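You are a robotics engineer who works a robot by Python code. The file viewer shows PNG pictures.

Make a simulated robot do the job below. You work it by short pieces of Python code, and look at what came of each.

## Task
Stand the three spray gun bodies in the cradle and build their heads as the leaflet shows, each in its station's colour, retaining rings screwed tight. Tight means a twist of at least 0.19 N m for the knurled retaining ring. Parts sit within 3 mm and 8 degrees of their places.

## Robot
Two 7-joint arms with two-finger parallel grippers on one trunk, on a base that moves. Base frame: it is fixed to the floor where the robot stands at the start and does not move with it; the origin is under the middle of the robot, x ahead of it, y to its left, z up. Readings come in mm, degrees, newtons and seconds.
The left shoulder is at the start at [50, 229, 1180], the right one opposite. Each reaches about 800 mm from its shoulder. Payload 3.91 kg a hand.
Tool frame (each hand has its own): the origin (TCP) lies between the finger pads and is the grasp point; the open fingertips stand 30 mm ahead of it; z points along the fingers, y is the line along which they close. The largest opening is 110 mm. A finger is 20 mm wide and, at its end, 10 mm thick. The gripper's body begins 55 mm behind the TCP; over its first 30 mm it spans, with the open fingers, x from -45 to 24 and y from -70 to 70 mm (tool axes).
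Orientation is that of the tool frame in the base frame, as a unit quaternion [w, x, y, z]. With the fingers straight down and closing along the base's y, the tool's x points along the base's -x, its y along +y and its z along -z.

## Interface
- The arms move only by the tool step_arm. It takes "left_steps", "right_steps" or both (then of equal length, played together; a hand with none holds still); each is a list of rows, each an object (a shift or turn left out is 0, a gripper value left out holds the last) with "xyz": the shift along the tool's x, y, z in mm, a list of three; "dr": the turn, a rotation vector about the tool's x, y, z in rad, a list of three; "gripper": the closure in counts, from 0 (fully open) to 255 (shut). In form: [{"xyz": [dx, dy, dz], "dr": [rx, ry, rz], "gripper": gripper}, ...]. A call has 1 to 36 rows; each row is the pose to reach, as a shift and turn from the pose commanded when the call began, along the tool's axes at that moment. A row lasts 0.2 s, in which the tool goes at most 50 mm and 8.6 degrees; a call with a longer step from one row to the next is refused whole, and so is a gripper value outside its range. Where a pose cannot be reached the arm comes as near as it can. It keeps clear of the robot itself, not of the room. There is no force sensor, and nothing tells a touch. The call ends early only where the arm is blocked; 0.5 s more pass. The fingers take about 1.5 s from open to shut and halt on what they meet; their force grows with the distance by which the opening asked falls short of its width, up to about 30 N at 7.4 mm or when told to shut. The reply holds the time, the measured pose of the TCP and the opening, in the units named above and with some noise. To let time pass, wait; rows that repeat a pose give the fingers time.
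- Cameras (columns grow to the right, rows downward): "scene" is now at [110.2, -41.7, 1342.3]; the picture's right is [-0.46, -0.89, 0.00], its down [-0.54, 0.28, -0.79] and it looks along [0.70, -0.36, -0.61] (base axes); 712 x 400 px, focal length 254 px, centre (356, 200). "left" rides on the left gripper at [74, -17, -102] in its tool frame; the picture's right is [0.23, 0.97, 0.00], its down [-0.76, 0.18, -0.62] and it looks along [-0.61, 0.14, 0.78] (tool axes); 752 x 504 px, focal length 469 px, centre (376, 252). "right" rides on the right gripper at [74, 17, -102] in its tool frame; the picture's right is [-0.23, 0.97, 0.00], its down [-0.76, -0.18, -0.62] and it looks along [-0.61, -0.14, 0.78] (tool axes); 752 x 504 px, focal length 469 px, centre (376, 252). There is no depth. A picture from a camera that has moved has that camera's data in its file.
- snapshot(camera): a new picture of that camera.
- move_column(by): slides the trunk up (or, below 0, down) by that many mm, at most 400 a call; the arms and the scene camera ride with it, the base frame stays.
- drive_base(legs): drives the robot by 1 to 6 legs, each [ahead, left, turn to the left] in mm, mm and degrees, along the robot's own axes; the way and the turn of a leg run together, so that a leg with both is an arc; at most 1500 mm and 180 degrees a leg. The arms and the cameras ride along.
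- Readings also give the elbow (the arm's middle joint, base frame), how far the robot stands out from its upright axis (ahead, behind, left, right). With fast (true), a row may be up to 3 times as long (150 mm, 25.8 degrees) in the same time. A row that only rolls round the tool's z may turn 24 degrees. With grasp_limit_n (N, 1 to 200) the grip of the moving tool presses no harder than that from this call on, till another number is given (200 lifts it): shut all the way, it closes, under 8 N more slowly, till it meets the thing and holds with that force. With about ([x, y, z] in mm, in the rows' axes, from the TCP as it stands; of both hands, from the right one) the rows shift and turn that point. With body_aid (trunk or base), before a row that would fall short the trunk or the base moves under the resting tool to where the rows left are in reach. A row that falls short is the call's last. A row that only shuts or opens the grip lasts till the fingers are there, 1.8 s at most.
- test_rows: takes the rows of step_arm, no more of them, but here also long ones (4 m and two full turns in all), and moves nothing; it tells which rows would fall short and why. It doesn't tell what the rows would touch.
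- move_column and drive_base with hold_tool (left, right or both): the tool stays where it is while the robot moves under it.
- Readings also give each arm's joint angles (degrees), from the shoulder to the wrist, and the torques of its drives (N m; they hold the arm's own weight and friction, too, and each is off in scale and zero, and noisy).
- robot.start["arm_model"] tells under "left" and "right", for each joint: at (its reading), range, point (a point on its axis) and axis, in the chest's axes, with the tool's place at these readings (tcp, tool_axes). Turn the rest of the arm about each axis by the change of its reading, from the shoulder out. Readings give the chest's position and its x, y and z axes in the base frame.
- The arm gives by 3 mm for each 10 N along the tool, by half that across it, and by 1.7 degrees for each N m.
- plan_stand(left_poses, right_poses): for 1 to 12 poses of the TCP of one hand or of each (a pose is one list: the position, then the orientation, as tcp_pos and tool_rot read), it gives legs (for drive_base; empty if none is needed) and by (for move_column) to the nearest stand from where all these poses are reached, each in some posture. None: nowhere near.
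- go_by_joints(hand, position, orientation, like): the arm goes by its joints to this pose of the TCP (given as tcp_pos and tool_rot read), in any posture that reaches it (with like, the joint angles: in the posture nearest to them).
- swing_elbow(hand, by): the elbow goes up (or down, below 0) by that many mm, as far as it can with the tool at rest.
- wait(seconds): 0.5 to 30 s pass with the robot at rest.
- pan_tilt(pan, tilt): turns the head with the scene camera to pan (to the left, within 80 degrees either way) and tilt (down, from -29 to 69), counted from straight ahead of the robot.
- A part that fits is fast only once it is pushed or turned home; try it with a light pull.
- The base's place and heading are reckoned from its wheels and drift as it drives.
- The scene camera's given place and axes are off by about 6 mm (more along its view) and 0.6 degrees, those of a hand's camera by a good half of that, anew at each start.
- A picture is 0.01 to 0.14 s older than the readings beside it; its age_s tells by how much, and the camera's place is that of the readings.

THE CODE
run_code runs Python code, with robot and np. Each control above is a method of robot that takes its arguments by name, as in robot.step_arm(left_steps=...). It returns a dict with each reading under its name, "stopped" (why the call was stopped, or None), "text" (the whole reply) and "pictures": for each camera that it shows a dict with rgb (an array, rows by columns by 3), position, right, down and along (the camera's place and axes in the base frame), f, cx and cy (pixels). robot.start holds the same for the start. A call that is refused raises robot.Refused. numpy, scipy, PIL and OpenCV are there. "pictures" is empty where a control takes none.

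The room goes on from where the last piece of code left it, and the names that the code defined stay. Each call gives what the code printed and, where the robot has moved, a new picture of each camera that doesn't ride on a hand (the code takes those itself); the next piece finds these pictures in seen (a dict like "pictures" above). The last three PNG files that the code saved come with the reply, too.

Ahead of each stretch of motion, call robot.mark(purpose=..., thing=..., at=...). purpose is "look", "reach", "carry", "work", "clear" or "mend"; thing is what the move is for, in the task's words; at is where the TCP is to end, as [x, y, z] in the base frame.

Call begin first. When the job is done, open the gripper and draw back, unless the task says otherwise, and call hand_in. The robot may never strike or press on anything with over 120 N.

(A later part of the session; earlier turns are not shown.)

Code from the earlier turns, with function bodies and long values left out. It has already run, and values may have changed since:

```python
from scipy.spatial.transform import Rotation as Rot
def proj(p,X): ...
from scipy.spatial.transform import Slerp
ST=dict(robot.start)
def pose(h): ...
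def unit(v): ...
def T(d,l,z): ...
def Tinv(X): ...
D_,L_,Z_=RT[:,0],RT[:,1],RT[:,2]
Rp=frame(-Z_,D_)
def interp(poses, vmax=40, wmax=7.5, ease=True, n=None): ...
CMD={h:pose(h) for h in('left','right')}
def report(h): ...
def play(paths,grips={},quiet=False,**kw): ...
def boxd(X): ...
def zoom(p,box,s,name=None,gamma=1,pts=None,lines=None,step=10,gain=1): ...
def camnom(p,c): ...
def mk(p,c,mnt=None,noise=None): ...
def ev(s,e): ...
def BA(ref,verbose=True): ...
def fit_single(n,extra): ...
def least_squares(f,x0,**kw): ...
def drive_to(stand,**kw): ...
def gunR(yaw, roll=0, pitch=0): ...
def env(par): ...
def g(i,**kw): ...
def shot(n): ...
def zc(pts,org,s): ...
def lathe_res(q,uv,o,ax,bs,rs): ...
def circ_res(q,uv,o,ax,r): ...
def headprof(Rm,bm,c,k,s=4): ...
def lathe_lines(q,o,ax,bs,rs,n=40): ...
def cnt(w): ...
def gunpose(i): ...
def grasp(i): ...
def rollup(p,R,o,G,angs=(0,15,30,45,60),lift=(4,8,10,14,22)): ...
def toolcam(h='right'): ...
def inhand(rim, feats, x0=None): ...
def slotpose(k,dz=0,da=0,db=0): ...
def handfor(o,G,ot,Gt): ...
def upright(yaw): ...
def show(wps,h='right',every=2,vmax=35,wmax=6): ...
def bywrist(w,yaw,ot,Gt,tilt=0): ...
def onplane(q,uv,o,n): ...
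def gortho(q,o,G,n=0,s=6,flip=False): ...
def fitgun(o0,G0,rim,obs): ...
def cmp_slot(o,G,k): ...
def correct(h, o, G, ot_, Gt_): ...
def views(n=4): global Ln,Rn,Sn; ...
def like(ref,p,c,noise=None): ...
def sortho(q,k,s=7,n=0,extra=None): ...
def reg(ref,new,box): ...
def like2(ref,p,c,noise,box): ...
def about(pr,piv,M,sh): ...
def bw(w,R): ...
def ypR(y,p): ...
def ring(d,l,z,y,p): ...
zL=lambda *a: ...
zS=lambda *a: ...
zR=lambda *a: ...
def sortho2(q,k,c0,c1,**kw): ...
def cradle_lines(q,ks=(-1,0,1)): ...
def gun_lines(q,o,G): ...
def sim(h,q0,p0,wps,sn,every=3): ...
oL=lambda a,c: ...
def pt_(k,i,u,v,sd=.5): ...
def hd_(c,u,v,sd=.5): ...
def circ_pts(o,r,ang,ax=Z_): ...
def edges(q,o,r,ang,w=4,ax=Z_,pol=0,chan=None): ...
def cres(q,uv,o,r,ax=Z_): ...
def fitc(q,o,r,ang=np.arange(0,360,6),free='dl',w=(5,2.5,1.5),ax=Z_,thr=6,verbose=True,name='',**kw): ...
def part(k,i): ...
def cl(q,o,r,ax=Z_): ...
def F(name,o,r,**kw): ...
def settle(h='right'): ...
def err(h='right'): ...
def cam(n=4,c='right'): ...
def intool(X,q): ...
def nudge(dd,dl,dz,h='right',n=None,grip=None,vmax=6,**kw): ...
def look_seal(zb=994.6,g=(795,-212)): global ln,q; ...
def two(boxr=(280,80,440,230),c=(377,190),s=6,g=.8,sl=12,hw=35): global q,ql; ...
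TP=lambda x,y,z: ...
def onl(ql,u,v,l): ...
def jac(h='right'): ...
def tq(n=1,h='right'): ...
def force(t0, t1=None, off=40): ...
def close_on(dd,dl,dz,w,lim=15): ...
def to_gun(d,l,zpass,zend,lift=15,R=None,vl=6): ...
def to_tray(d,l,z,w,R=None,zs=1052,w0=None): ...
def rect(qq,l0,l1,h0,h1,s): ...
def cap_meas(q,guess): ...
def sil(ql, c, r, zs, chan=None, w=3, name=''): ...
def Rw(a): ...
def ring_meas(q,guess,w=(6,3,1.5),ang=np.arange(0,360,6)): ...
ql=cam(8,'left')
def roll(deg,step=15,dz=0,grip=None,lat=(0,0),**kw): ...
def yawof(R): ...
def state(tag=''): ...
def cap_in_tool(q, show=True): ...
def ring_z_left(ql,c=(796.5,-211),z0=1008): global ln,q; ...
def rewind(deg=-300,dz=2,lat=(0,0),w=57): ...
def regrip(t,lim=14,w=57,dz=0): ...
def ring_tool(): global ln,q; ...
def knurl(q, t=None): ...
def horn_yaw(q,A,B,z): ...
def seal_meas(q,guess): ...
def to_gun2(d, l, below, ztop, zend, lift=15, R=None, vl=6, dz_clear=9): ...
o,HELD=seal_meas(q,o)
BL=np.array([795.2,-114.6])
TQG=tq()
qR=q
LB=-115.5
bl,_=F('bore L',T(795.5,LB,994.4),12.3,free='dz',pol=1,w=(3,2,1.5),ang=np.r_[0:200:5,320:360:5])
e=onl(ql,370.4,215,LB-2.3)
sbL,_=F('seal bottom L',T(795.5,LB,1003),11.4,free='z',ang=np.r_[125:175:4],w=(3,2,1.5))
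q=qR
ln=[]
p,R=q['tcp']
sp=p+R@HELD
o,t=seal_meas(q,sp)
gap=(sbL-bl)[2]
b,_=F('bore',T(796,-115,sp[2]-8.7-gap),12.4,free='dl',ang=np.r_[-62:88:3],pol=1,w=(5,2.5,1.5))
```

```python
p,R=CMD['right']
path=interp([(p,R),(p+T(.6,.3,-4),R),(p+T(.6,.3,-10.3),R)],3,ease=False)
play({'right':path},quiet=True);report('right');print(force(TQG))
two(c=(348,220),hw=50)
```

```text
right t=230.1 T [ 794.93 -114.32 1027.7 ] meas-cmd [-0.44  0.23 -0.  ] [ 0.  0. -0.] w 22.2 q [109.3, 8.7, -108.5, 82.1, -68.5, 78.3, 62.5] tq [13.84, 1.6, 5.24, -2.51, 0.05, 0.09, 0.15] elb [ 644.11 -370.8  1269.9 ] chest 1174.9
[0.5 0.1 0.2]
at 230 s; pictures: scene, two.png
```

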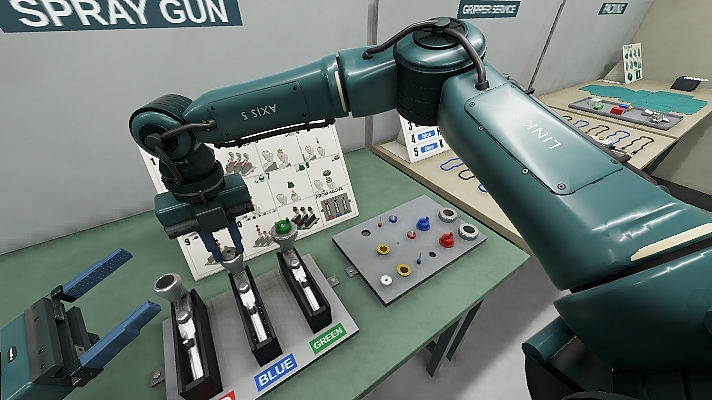

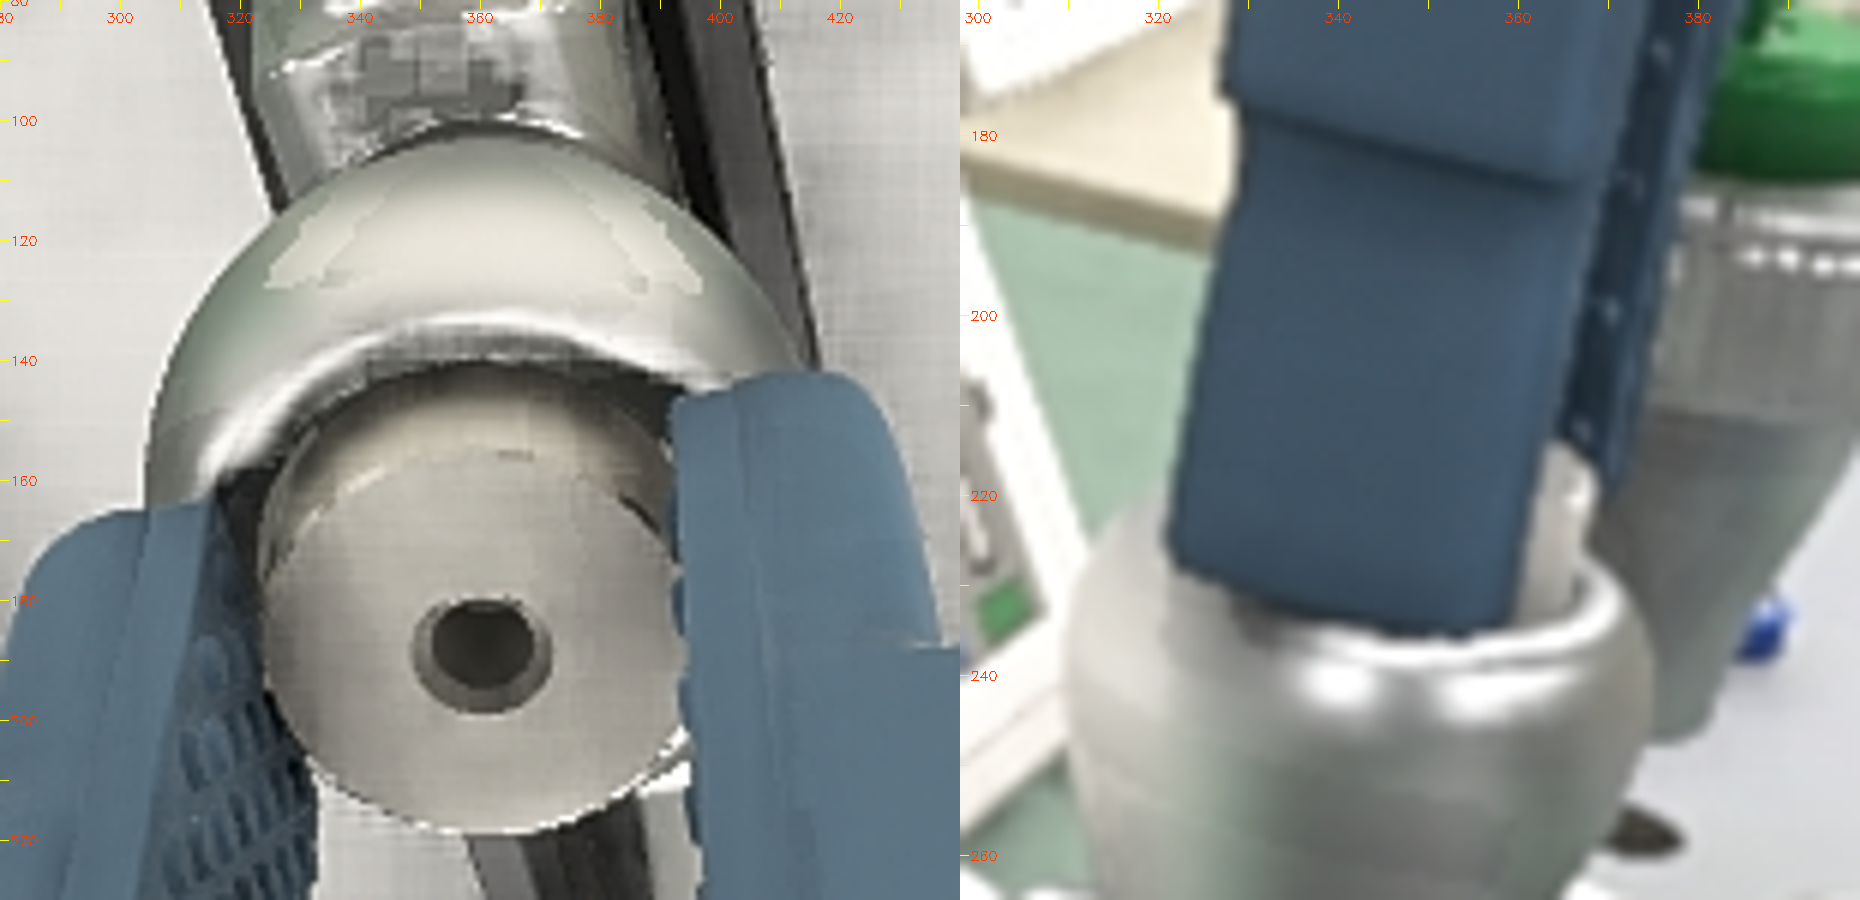

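```python
robot.mark(purpose='clear',thing='white seal in the blue gun',at=[float(x) for x in pose('right')[0]])
play({'right':[CMD['right']]},{'right':cnt(30)},quiet=True)
def seal_check(c):
    global q,ln
    q=cam(6);ln=[]
    b,rb=F('bore',T(c[0],c[1],994.6),12.4,free='dl',pol=1,w=(6,3,1.5))
    b,rb=F('bore',b,12.42,free='dlz',pol=1,w=(2,1.5))
    s1,_=F('seal edge',b-19*Z_,11.6,free='z',ang=np.r_[130:250:4],w=(5,3,1.5));print('depth',(b-s1)[2], 'bore in tool',intool(b,q))
    zoom(q,(300,110,425,230),7,'r.png',lines=ln[1:],gamma=.5)
    return b
b=seal_check((795.5,-114.5));CB=CMD['right'][0].copy();print(Tinv(CB))
```

```text
bore [ 794.45 -113.79  994.6 ] r 12.40 n 48/60 med 0.15
bore [ 795.05 -113.92  995.69] r 12.42 n 50/60 med 0.11
seal edge [ 795.05 -113.92  977.2 ] r 11.60 n 27/30 med 0.04
depth 18.49413632516098 bore in tool [ 0.24 -0.29 31.91]
[ 795.37 -114.55 1027.7 ]
at 231 s; pictures: scene, r.png
```

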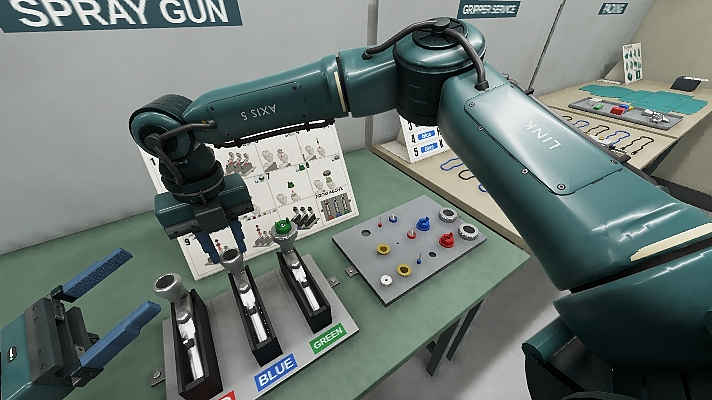

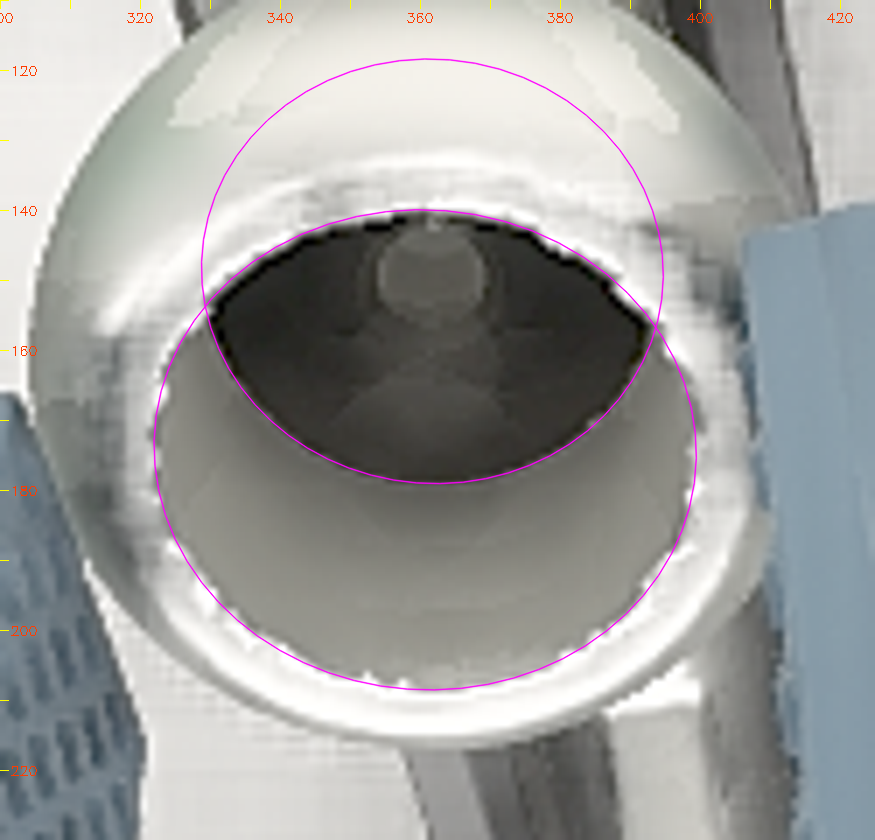

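```python
def to_tray2(d,l,z,w,ztop,R=None):
    R=Rp if R is None else R
    c=Tinv(CMD['right'][0]);R0=CMD['right'][1]
    sl=Slerp([0,1],Rot.from_matrix([R0,R]));Ri=lambda t:sl(t).as_matrix()
    zloc=ztop+30+5;zover=1069
    f=lambda ll:c[0]+(d-c[0])*(ll-c[1])/(l-c[1])
    path=interp([CMD['right'],(T(c[0],c[1],zloc),R0)],13,ease=False) if c[2]<zloc-1 else []
    n0=len(path)
    wps=[path[-1] if path else CMD['right']];z0=max(zloc,c[2])
    wps+=[(T(c[0],c[1]-6,z0+10),Ri(.05)),(T(f(c[1]-48),c[1]-48,max(zover,z0+12)),Ri(.25)),(T(f(-272),-272,zover),Ri(.65)),(T(d+(c[0]-d)*.06,l+16,984),Ri(.97)),(T(d,l,945),R),(T(d,l,z+14),R)]
    if z+14>940: wps[-2:]=[(T(d,l,z+14),R)]
    path+=interp(wps,38,ease=False)
    path+=[(T(d,l,z+6),R),(T(d,l,z+1.5),R),(T(d,l,z),R)]
    g=[None]*(n0+1)+[cnt(w)]*(len(path)-n0-1)
    return play({'right':path},{'right':g},quiet=True)
BL=np.array([795.6,-114.5])
robot.mark(purpose='reach',thing='blue needle',at=[float(x) for x in T(674.8,-460.6,917)])
to_tray2(675.4,-458.9,917.5,20,995)
settle();report('right')
def needle_meas(q,g):
    cb,_=F('collar bottom',g,4.5,free='dl',ang=np.r_[-70:70:6],w=(7,3,1.5),pol=1)
    t=intool(cb,q);print('in tool',t);ln.append(proj(q,[cb,cb+35.5*Z_]));return cb,t
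q=cam();ln=[];cb,t=needle_meas(q,T(674.5,-460.6,865.8))
zoom(q,(290,110,440,240),6,'r.png',lines=ln)
```

```text
right t=235.3 T [ 675.1  -460.18  918.3 ] meas-cmd [-0.3  -1.28  0.8 ] [-0.09 -0.13  0.11] w 19.3 q [107.4, 72.7, -123.2, 115.4, -92.5, 72.8, 36.1] tq [9.03, -1.96, 5.29, -0.5, -0.05, -0.04, 0.2] elb [ 432.42 -614.81 1193.  ] chest 1174.8
collar bottom [ 674.4  -460.87  865.8 ] r 4.50 n 24/24 med 0.03
in tool [-0.83  0.6  52.5 ]
at 235 s; pictures: scene, r.png
```

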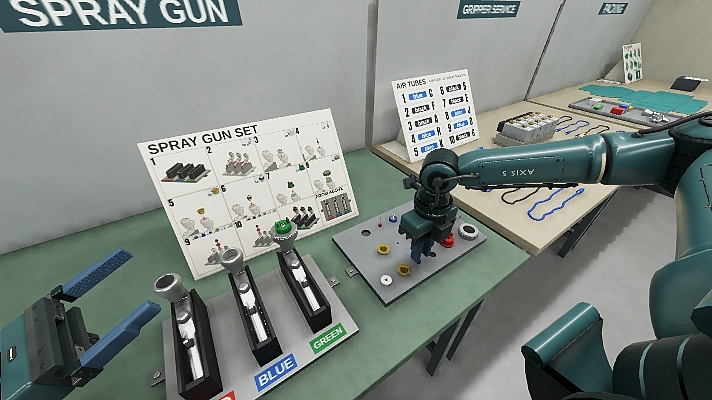

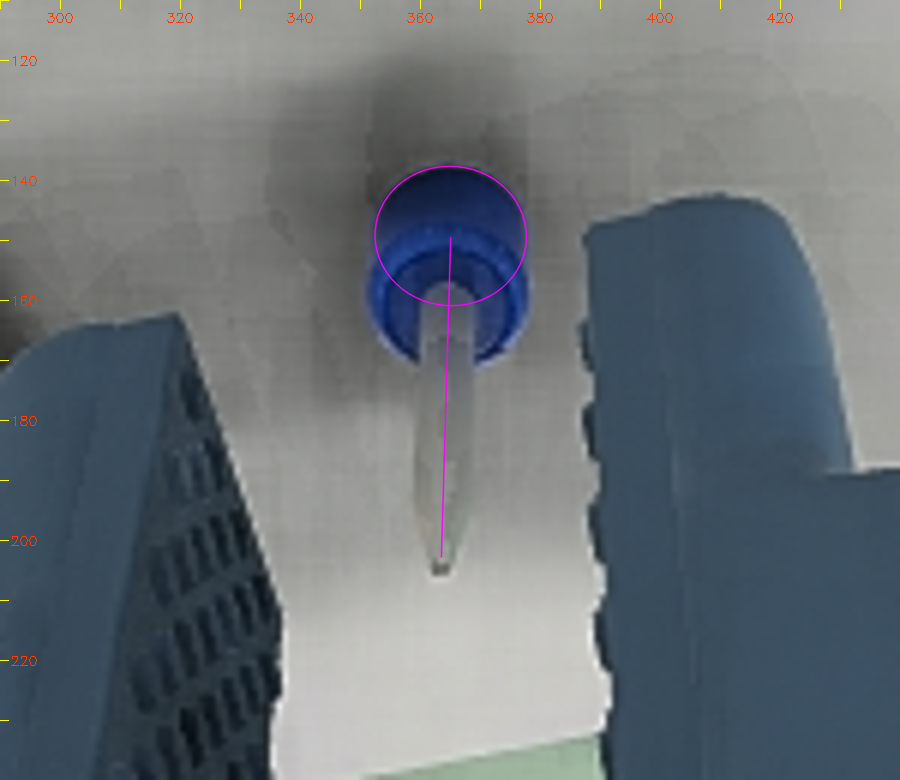

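```python
close_on(-.3,-.9,-1.0,20,15)
q=cam();ln=[];cb,HELD=needle_meas(q,cb)
assert ST['right_width']>1 and abs(HELD[1]+.25)<.6
robot.mark(purpose='carry',thing='blue needle to the blue gun',at=[float(x) for x in T(BL[0],BL[1],1028)])
to_gun2(BL[0]-HELD[0],BL[1],62,995,1061,lift=13,vl=5,dz_clear=8)
settle();report('right');TQG=tq()
two(c=(350,200),hw=55)
```

```text
right t=236.4 T [ 673.87 -460.6   916.7 ] meas-cmd [-1.23 -0.8   0.2 ] [-0.09 -0.13  0.11] w 2.1 q [107.1, 72.8, -123.2, 115.4, -92.7, 72.6, 36.0] tq [9.02, -1.4, 5.33, -0.31, -0.08, 0.04, 0.15] elb [ 431.42 -612.51 1197.2 ] chest 1174.7
collar bottom [ 673.34 -460.35  865.8 ] r 4.50 n 24/24 med 0.03
in tool [-0.65 -0.34 50.9 ]
right t=240.7 T [ 795.33 -116.72 1060.6 ] meas-cmd [-0.91 -2.22 -1.4 ] [-0.09 -0.13  0.11] w 1.9 q [111.0, 9.3, -105.1, 80.9, -67.7, 82.5, 61.8] tq [14.5, 2.79, 5.44, -2.22, -0.09, 0.01, 0.2] elb [ 637.84 -369.47 1281.3 ] chest 1176.6
at 241 s; pictures: scene, two.png
```

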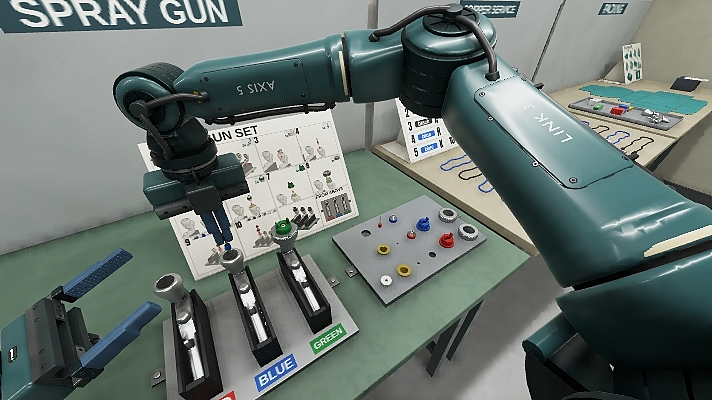

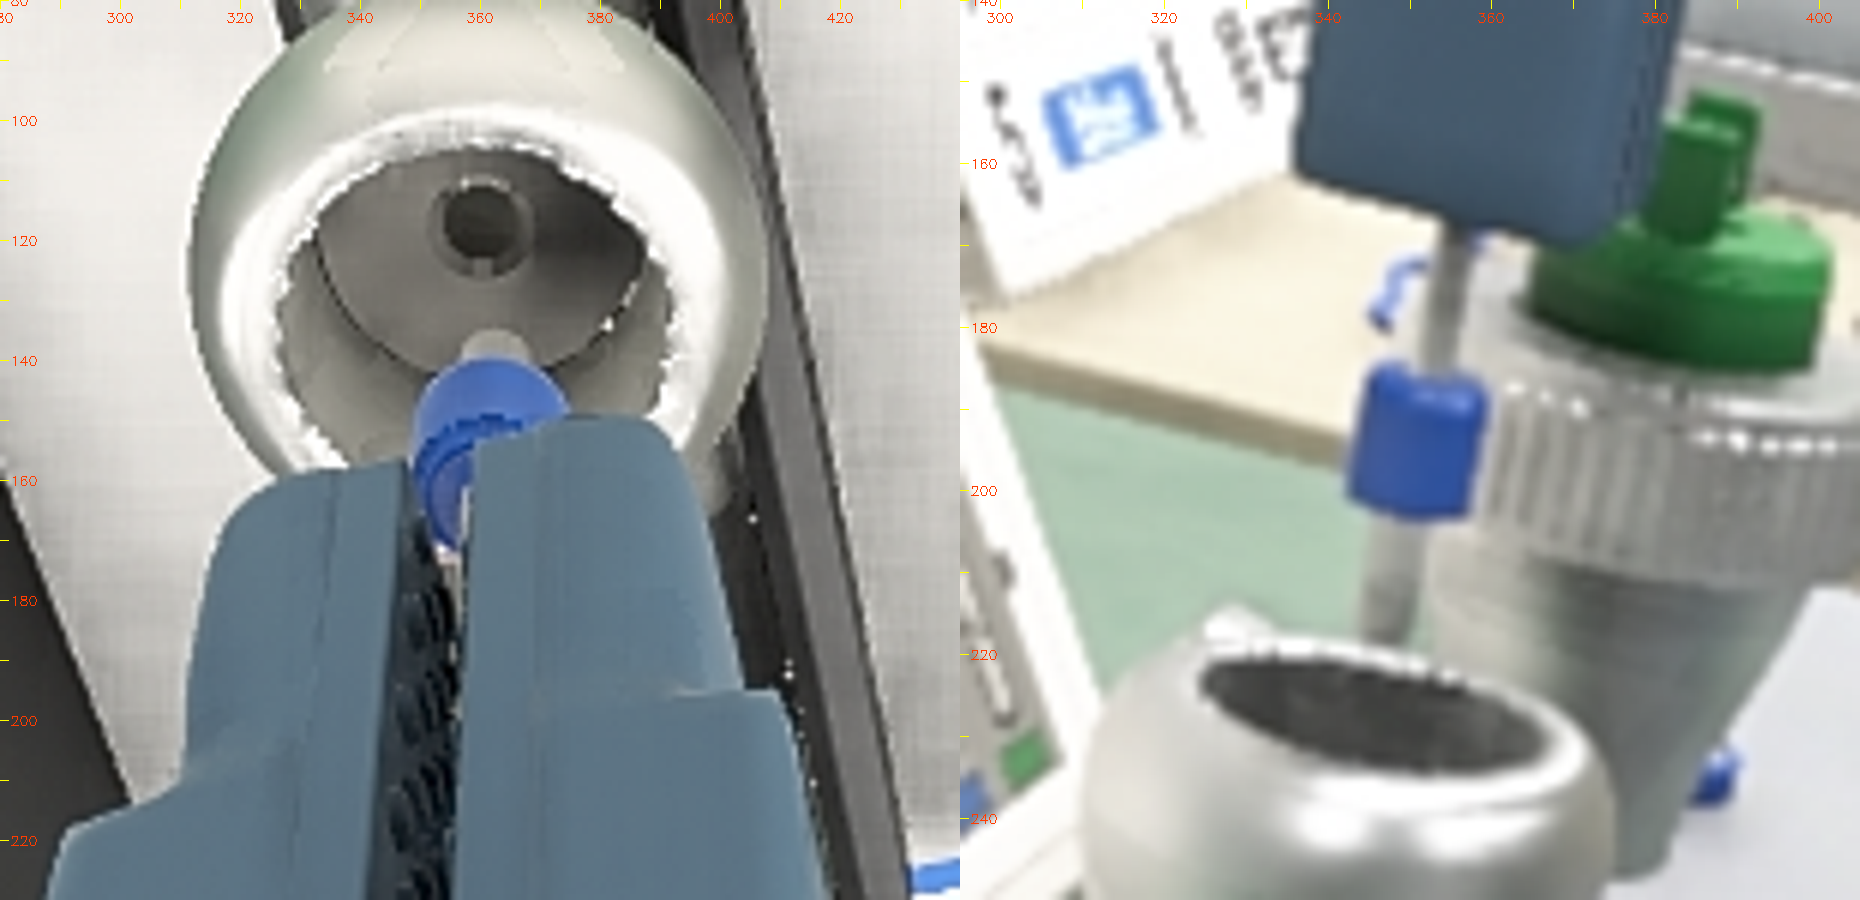

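```python
def needle_align(LB,d0,pts,chanc):
    global q,ln
    qR=q;p,R=qR['tcp'];ln=[]
    cbp=p+R@HELD
    cb,_=F('collar bottom',cbp,4.5,free='dl',ang=np.r_[-70:70:6],chan=chanc,w=(3,2,1.5))
    b0,_=F('bore0',T(d0,LB,994.6),12.42,free='dl',pol=1,ang=np.r_[-100:130:4],w=(7,4,2.5,1.5))
    dl=Tinv(b0-cb)[1]
    q=ql;bl,_=F('bore L',T(d0,LB,994.4),12.3,free='dz',pol=1,w=(3,2,1.5));ln.pop();q=qR
    P_={k:Tinv(onl(ql,*v,LB-dl)) for k,v in pts.items()};print(P_)
    gap=P_['collarbot'][2]-bl[2]
    b,_=F('bore',b0+(cb[2]-gap-b0[2])*unit(qR['position']-b0)/unit(qR['position']-b0)[2],12.42,free='dl',pol=1,ang=np.r_[-100:130:4],w=(2.5,1.5))
    sh,_=F('seal hole',b-19.7*Z_,2.65,free='dl',pol=1,w=(3,2,1.5))
    print('gap',gap,'need R bore',Tinv(b-cb),'hole',Tinv(sh-cb),'L need d',Tinv(bl)[0]-P_['tail'][0],Tinv(bl)[0]-P_['collarbot'][0])
    zoom(q,(310,85,420,185),8,'r.png',lines=[ln[0]]+ln[2:])
    return gap
gap=needle_align(-115.5,795.5,dict(shaft=(355.6,168),collarbot=(349.9,201),tail=(346.8,218)),(1,1,-2))
```

```text
collar bottom [ 794.94 -116.39 1009.7 ] r 4.50 n 24/24 med 0.02
bore0 [ 794.12 -114.78  994.6 ] r 12.42 n 38/58 med 0.14
bore L [ 795.75 -115.5   994.35] r 12.30 n 38/60 med 0.19
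{'shaft': array([ 796.95, -117.11, 1028.22]), 'collarbot': array([ 796.6 , -117.11, 1009.4 ]), 'tail': array([ 796.5 , -117.11,  999.31])}
bore [ 794.13 -114.78  994.65] r 12.42 n 37/58 med 0.13
seal hole [ 793.79 -114.61  974.95] r 2.65 n 57/60 med 0.04
gap 15.049522655176474 need R bore [ -0.81   1.61 -15.05] hole [ -1.15   1.78 -34.75] L need d -0.7516956696509851 -0.8499306000728666
at 241 s; pictures: r.png
```

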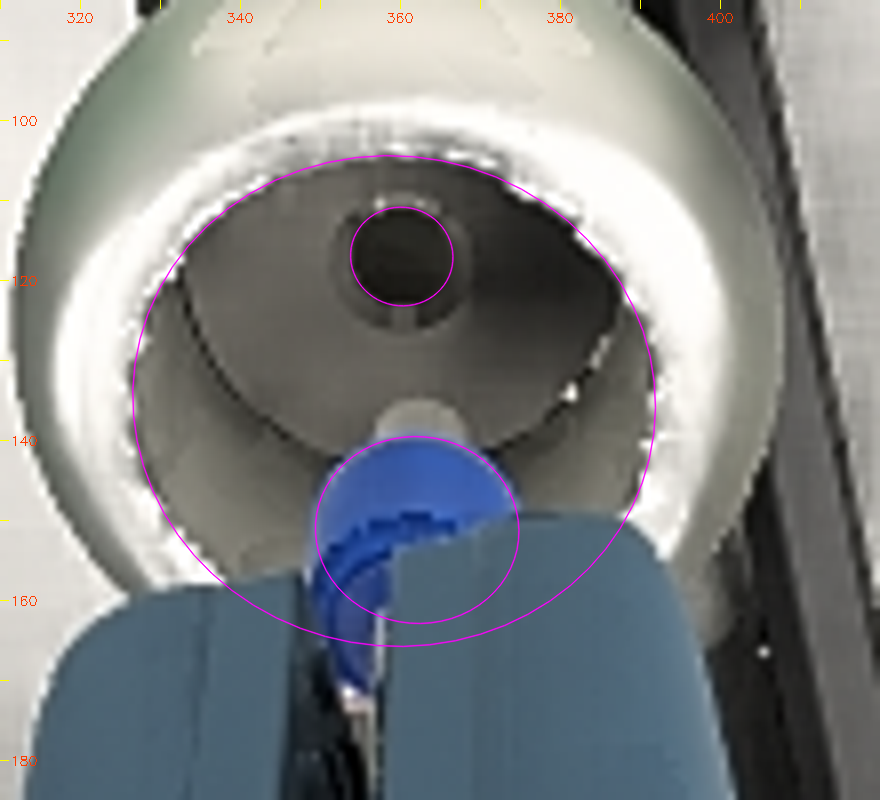

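```python
p,R=CMD['right']
play({'right':interp([(p,R),(p+T(-.9,1.6,-8),R),(p+T(-.9,1.6,-19),R)],6.5,ease=False)},quiet=True);report('right')
def needle_check(LB,d0,depth):
    global q,ln
    q=cam();p,R=q['tcp'];ln=[];cb=p+R@HELD
    b,_=F('bore',T(Tinv(cb)[0],Tinv(cb)[1],cb[2]-depth),12.42,free='dl',pol=1,ang=np.r_[-70:95:4],w=(5,2.5,1.5))
    print('need',Tinv(b-cb));zoom(q,(310,100,420,200),8,'r.png',lines=ln+[cl(q,cb,4.5)],gamma=.7)
needle_check(-115,795.5,gap-19)
```

```text
right t=241.8 T [ 795.22 -114.54 1041.9 ] meas-cmd [-0.13 -1.64 -1.1 ] [-0.09 -0.13  0.11] w 1.9 q [109.4, 9.1, -106.1, 81.9, -69.1, 80.6, 62.9] tq [14.11, 2.0, 5.27, -2.45, -0.09, 0.0, 0.17] elb [ 637.74 -371.94 1273.9 ] chest 1176.7
bore [ 796.02 -115.31  994.95] r 12.42 n 35/42 med 0.08
need [ 1.34 -1.02  3.95]
at 242 s; pictures: scene, r.png
```

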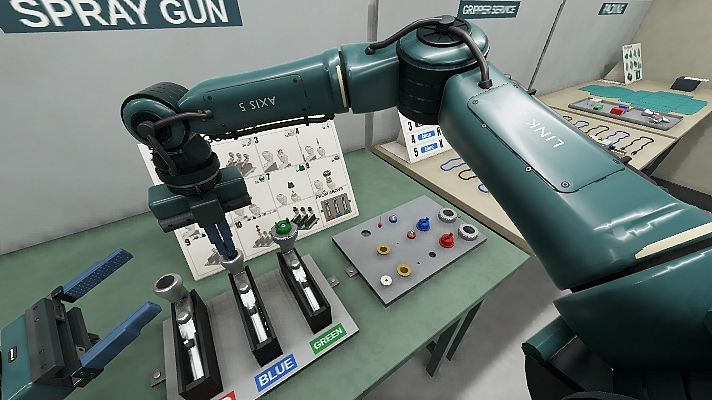

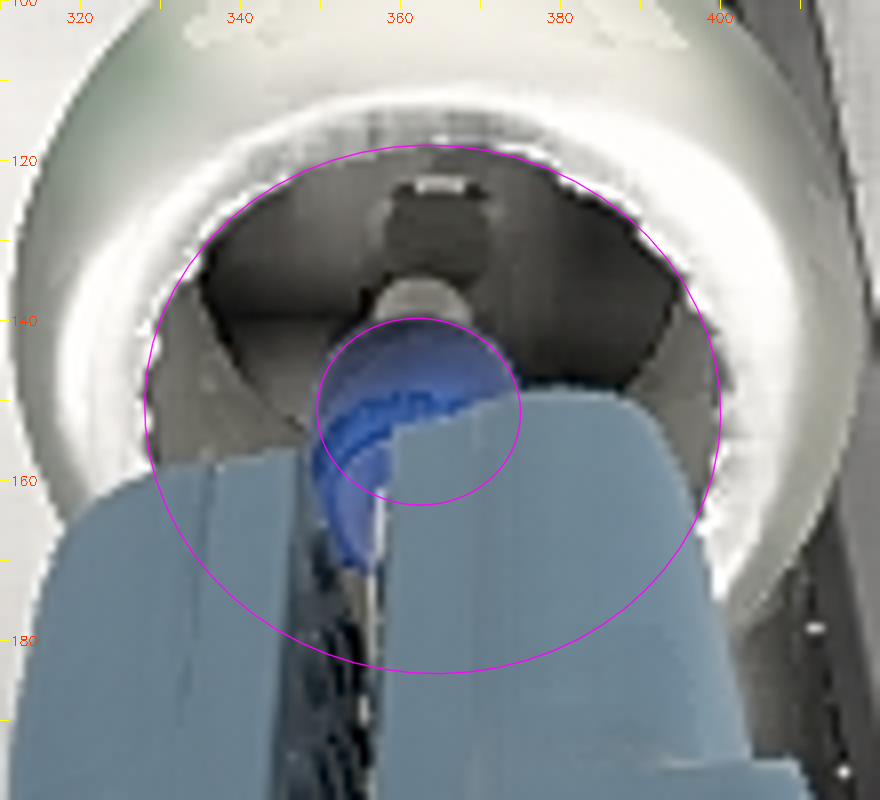

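```python
needle_check(-115,795.5,gap-19)
ql=cam(6,'left');zoom(ql,(315,170,395,245),11,'l.png',gamma=.7)
print(ST['time'])
```

```text
bore [ 796.02 -115.31  994.95] r 12.42 n 35/42 med 0.08
need [ 1.34 -1.02  3.95]
241.8
at 242 s; pictures: r.png, l.png
```

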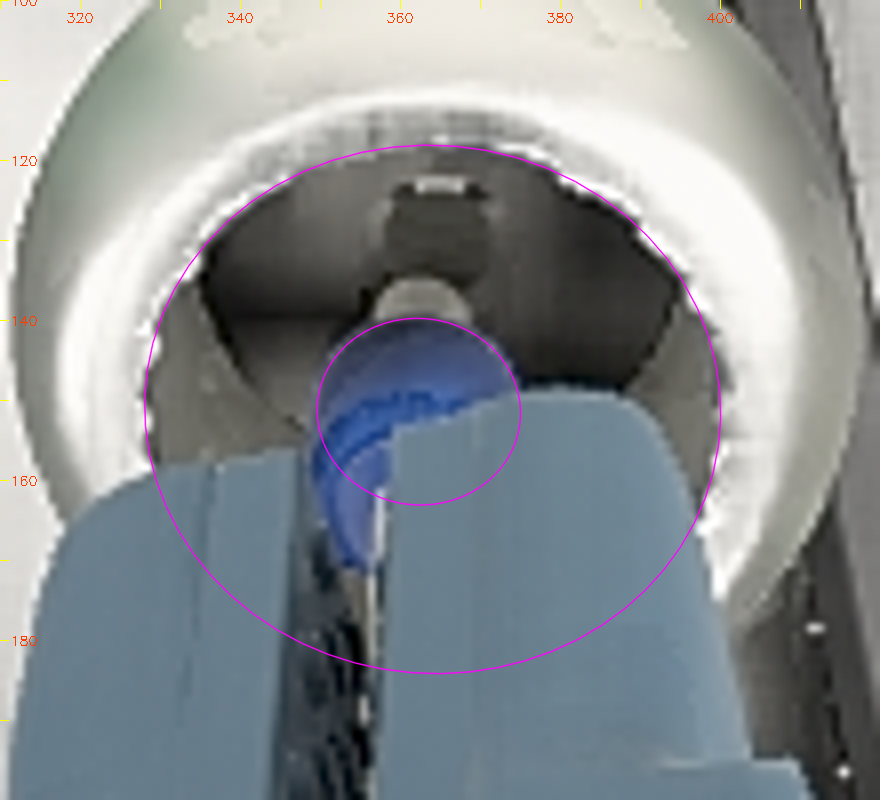

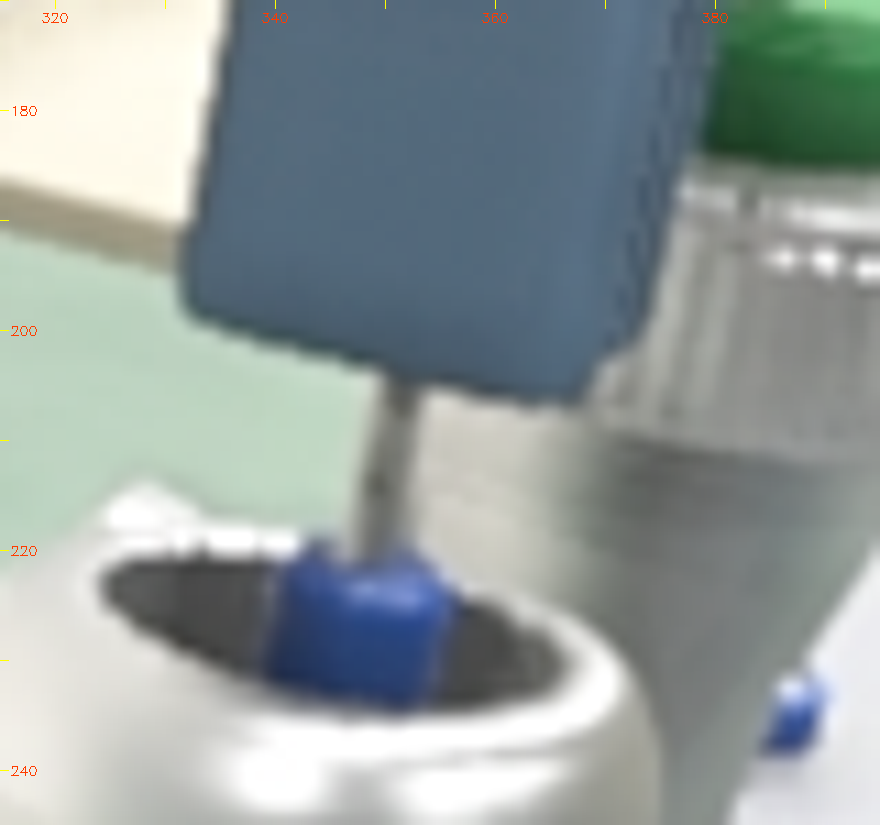

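```python
p,R=CMD['right']
play({'right':interp([(p,R),(p+T(1.1,-1.0,-2),R),(p+T(1.1,-1.0,-8),R)],2.2,ease=False)},quiet=True);report('right');f=force(TQG,off=55);print(f)
needle_check(-115,795.5,gap-27)
if f[2]<3:
    nudge(0,0,-6.3,n=3);report('right');print(force(TQG,off=55))
two(c=(348,215),hw=45)
```

```text
right t=243.1 T [ 797.72 -114.74 1034.7 ] meas-cmd [ 1.27 -0.84 -0.3 ] [-0.09 -0.13  0.11] w 1.9 q [108.6, 8.9, -106.5, 81.7, -69.7, 79.9, 62.8] tq [13.83, 2.64, 5.16, -2.03, -0.15, -0.14, 0.23] elb [ 641.48 -372.98 1268.4 ] chest 1176.7
[-0.4 -0.5  1.7]
bore [ 798.5  -115.55  995.75] r 12.42 n 31/42 med 0.16
need [ 1.32 -1.06 11.95]
right t=243.8 T [ 796.76 -114.12 1030.4 ] meas-cmd [ 0.32 -0.22  1.7 ] [-0.08 -0.25  0.11] w 1.9 q [108.2, 8.9, -106.8, 81.8, -70.1, 79.4, 62.9] tq [12.5, 1.69, 4.37, -2.01, -0.2, -0.31, 0.2] elb [ 646.03 -369.61 1266.9 ] chest 1176.7
[-1.  -1.   4.9]
at 244 s; pictures: scene, r.png, two.png
```

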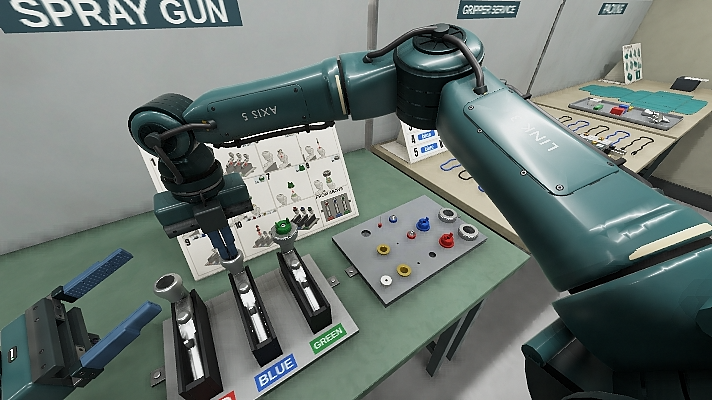

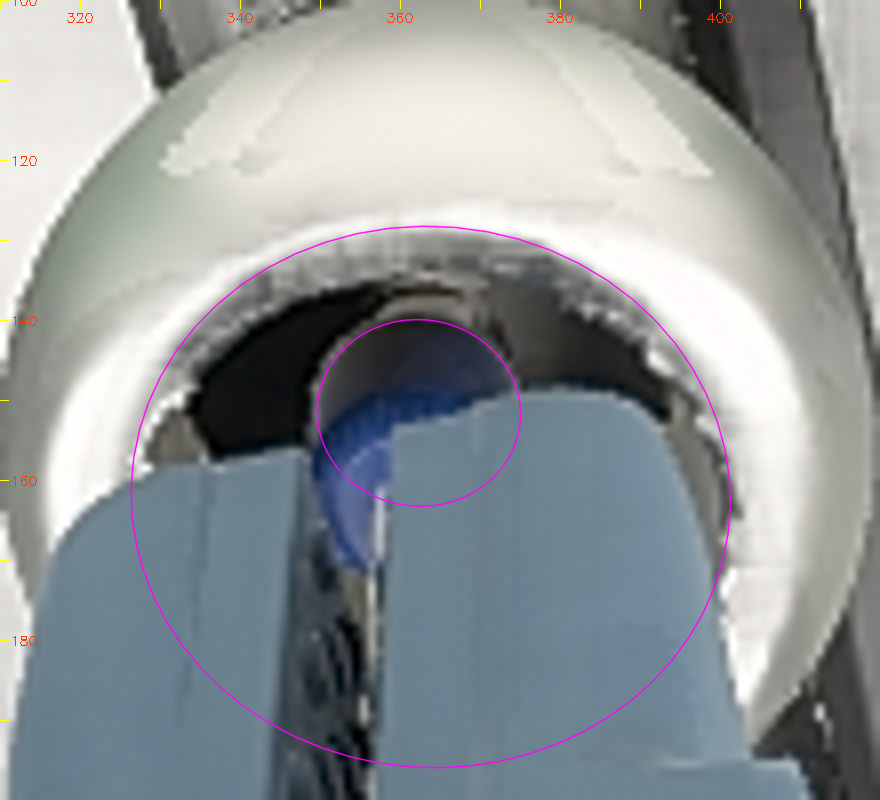

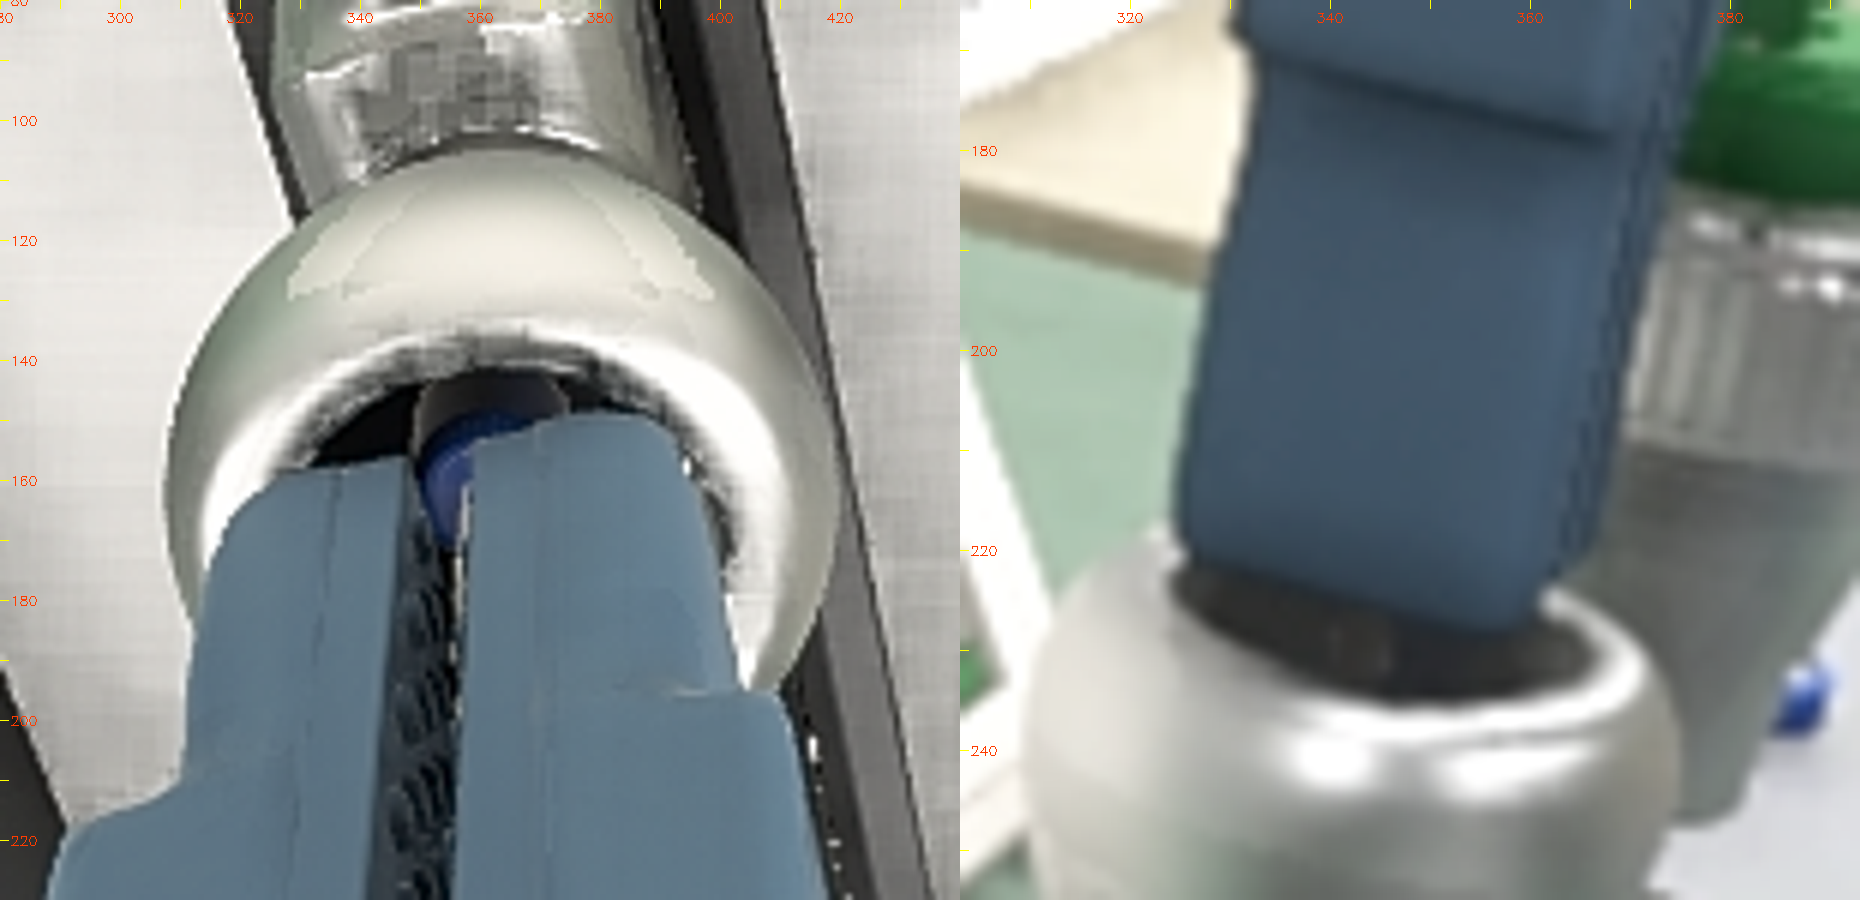

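```python
robot.mark(purpose='clear',thing='blue needle',at=[float(x) for x in T(796,-114,1050)])
p,R=CMD['right']
path=[(p+T(0,0,1),R),(p+T(0,0,2),R)]+interp([(p+T(0,0,2),R),(p+T(0,0,22),R)],10,ease=False)
play({'right':path},{'right':[cnt(14),cnt(20)]+[cnt(39)]*(len(path)-2)},quiet=True)
two(c=(348,205),hw=45)
```

```text
at 245 s; pictures: scene, two.png
```

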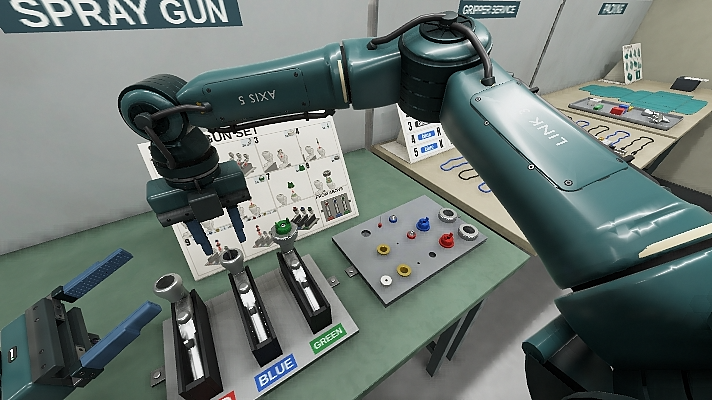

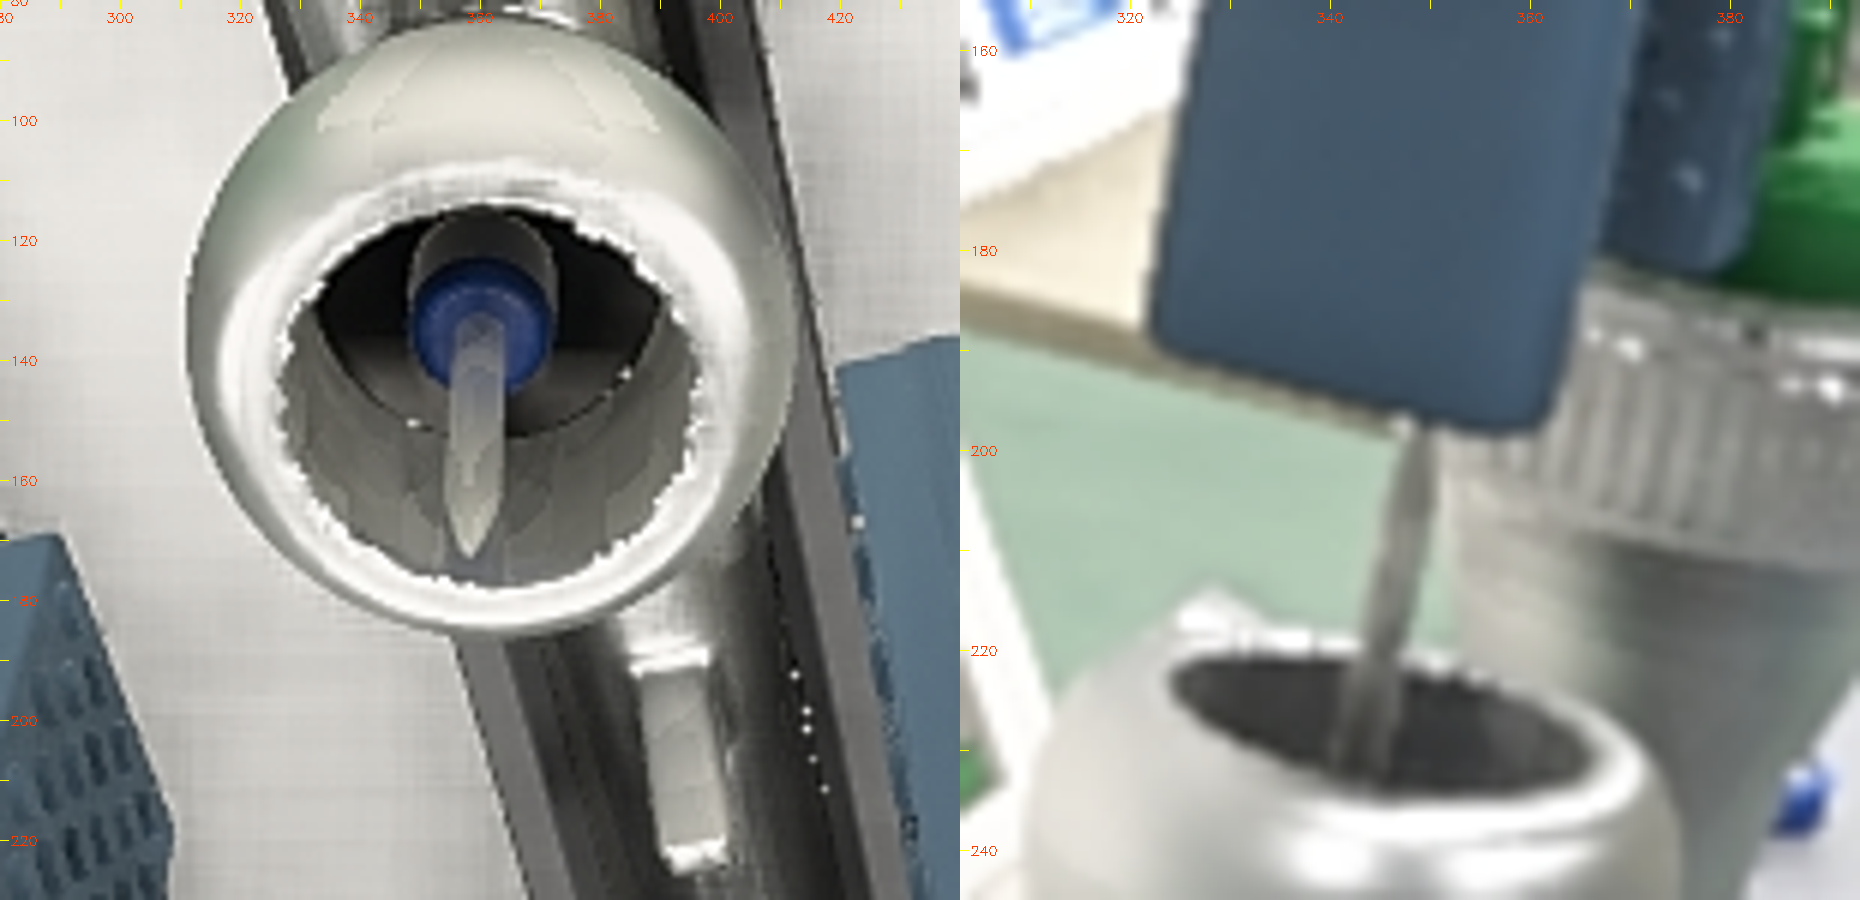

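```python
robot.mark(purpose='reach',thing='brass sleeve for the blue gun',at=[float(x) for x in T(746.4,-415.4,898.5)])
to_tray2(747.0,-414.0,898.6,39,1014)
settle();report('right')
def sleeve_meas(q,g):
    o,r=F('flange',g,15.55,free='dl',ang=np.r_[-50:50:5,130:230:5],w=(7,3,1.5))
    b,_=F('bore',o,9.17,free='dl',w=(4,2.5,1.5))
    b,_=F('bore',b,9.17,free='dlz',w=(2,1.5))
    o,r=F('flange',b,15.55,free='dlz',ang=np.r_[-50:50:5,130:230:5],w=(2,1.5))
    t=intool(o,q);print('in tool',t,intool(b,q));return o,t
q=cam();ln=[];o,t=sleeve_meas(q,part('sleeve',1))
zoom(q,(260,90,470,260),5,'r.png',lines=ln[2:])
```

```text
right t=248.7 T [ 748.29 -416.58  898.2 ] meas-cmd [ 1.29 -2.58 -0.4 ] [-0.08 -0.25  0.11] w 39.0 q [101.6, 55.3, -121.2, 101.9, -87.8, 67.4, 38.9] tq [11.53, -0.26, 5.46, -1.05, -0.06, -0.01, 0.19] elb [ 517.22 -574.83 1206.1 ] chest 1173.5
flange [ 747.1  -415.78  872.04] r 15.55 n 32/40 med 0.06
bore [ 746.81 -415.86  872.04] r 9.17 n 45/60 med 0.09
bore [ 745.99 -415.7   870.62] r 9.17 n 48/60 med 0.09
flange [ 746.81 -415.73  871.56] r 15.55 n 32/40 med 0.02
in tool [-1.59 -0.88 26.63] [-2.42 -0.92 27.57]
at 249 s; pictures: scene, r.png
```

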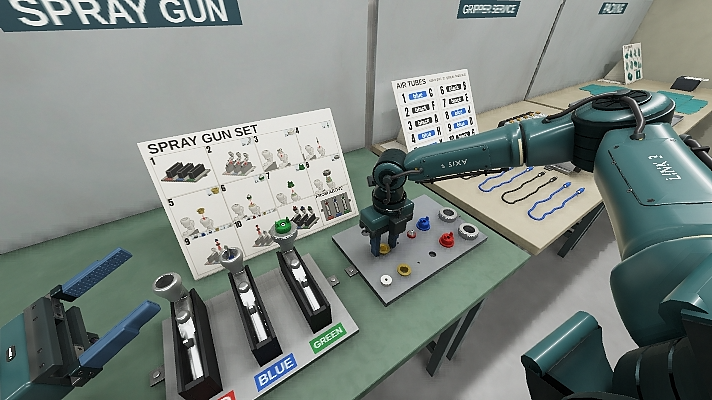

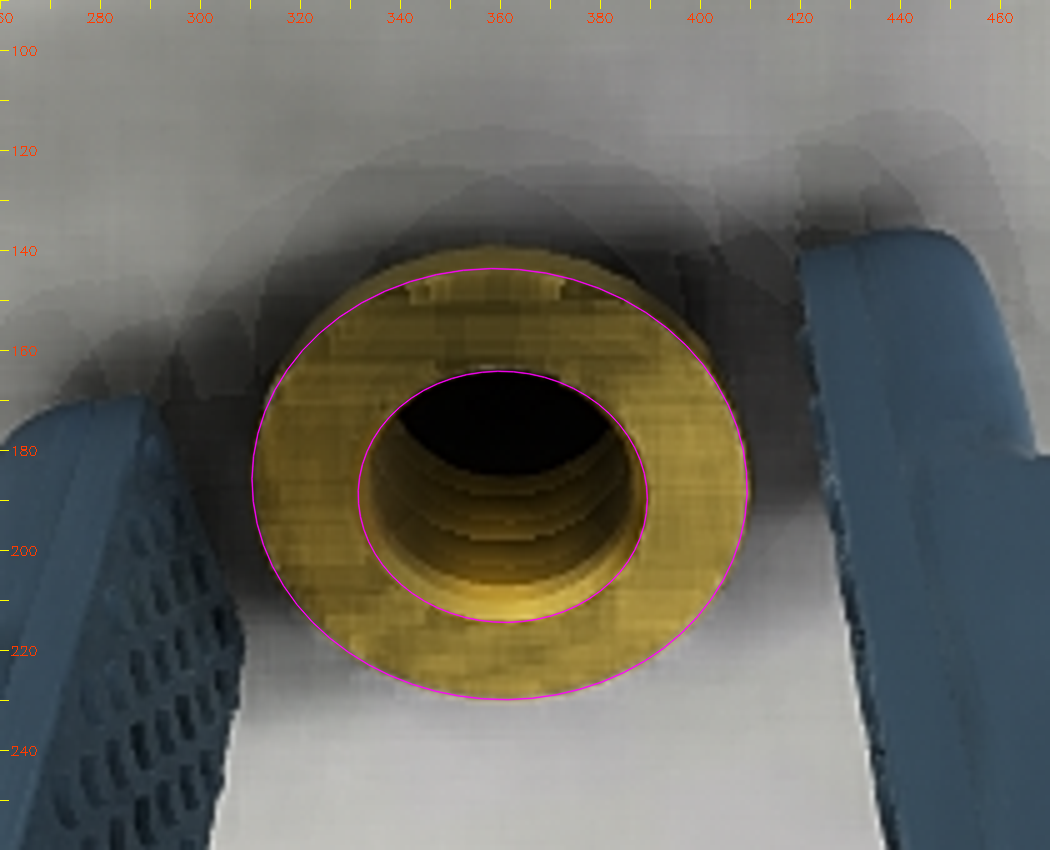

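```python
close_on(-1.2,.5,-.9,39,20)
q=cam();ln=[];o,HELD=sleeve_meas(q,o)
assert 28<ST['right_width']<32 and HELD[2]<27.3
robot.mark(purpose='carry',thing='brass sleeve to the blue gun',at=[float(x) for x in T(BL[0],BL[1],1026)])
to_gun2(BL[0]-HELD[0],BL[1]+.3,43,1014,1046,lift=18)
settle();report('right');TQG=tq()
two(boxr=(270,70,450,240),c=(350,205),hw=55,s=5.3)
```

```text
right t=249.8 T [ 744.42 -415.16  898.  ] meas-cmd [-1.38 -1.66  0.3 ] [-0.17 -0.38 -0.  ] w 30.0 q [101.5, 55.4, -121.3, 102.3, -88.2, 67.2, 39.4] tq [11.03, -0.87, 4.79, -0.72, -0.19, -0.1, 0.24] elb [ 517.22 -574.83 1206.1 ] chest 1173.6
flange [ 744.27 -414.58  871.56] r 15.55 n 33/40 med 0.09
bore [ 744.03 -414.69  871.56] r 9.17 n 48/60 med 0.09
bore [ 744.12 -414.72  871.74] r 9.17 n 48/60 med 0.08
flange [ 744.74 -414.67  872.34] r 15.55 n 32/40 med 0.06
in tool [ 0.15 -0.57 25.66] [-0.47 -0.52 26.26]
right t=254.3 T [ 795.88 -114.95 1044.1 ] meas-cmd [ 0.43 -0.75 -1.9 ] [-0.32 -0.17 -0.11] w 30.0 q [110.2, 8.7, -106.5, 81.2, -68.1, 80.7, 62.3] tq [14.14, 1.9, 5.49, -2.27, -0.06, 0.0, 0.19] elb [ 638.83 -367.75 1271.8 ] chest 1173.5
at 254 s; pictures: scene, two.png
```

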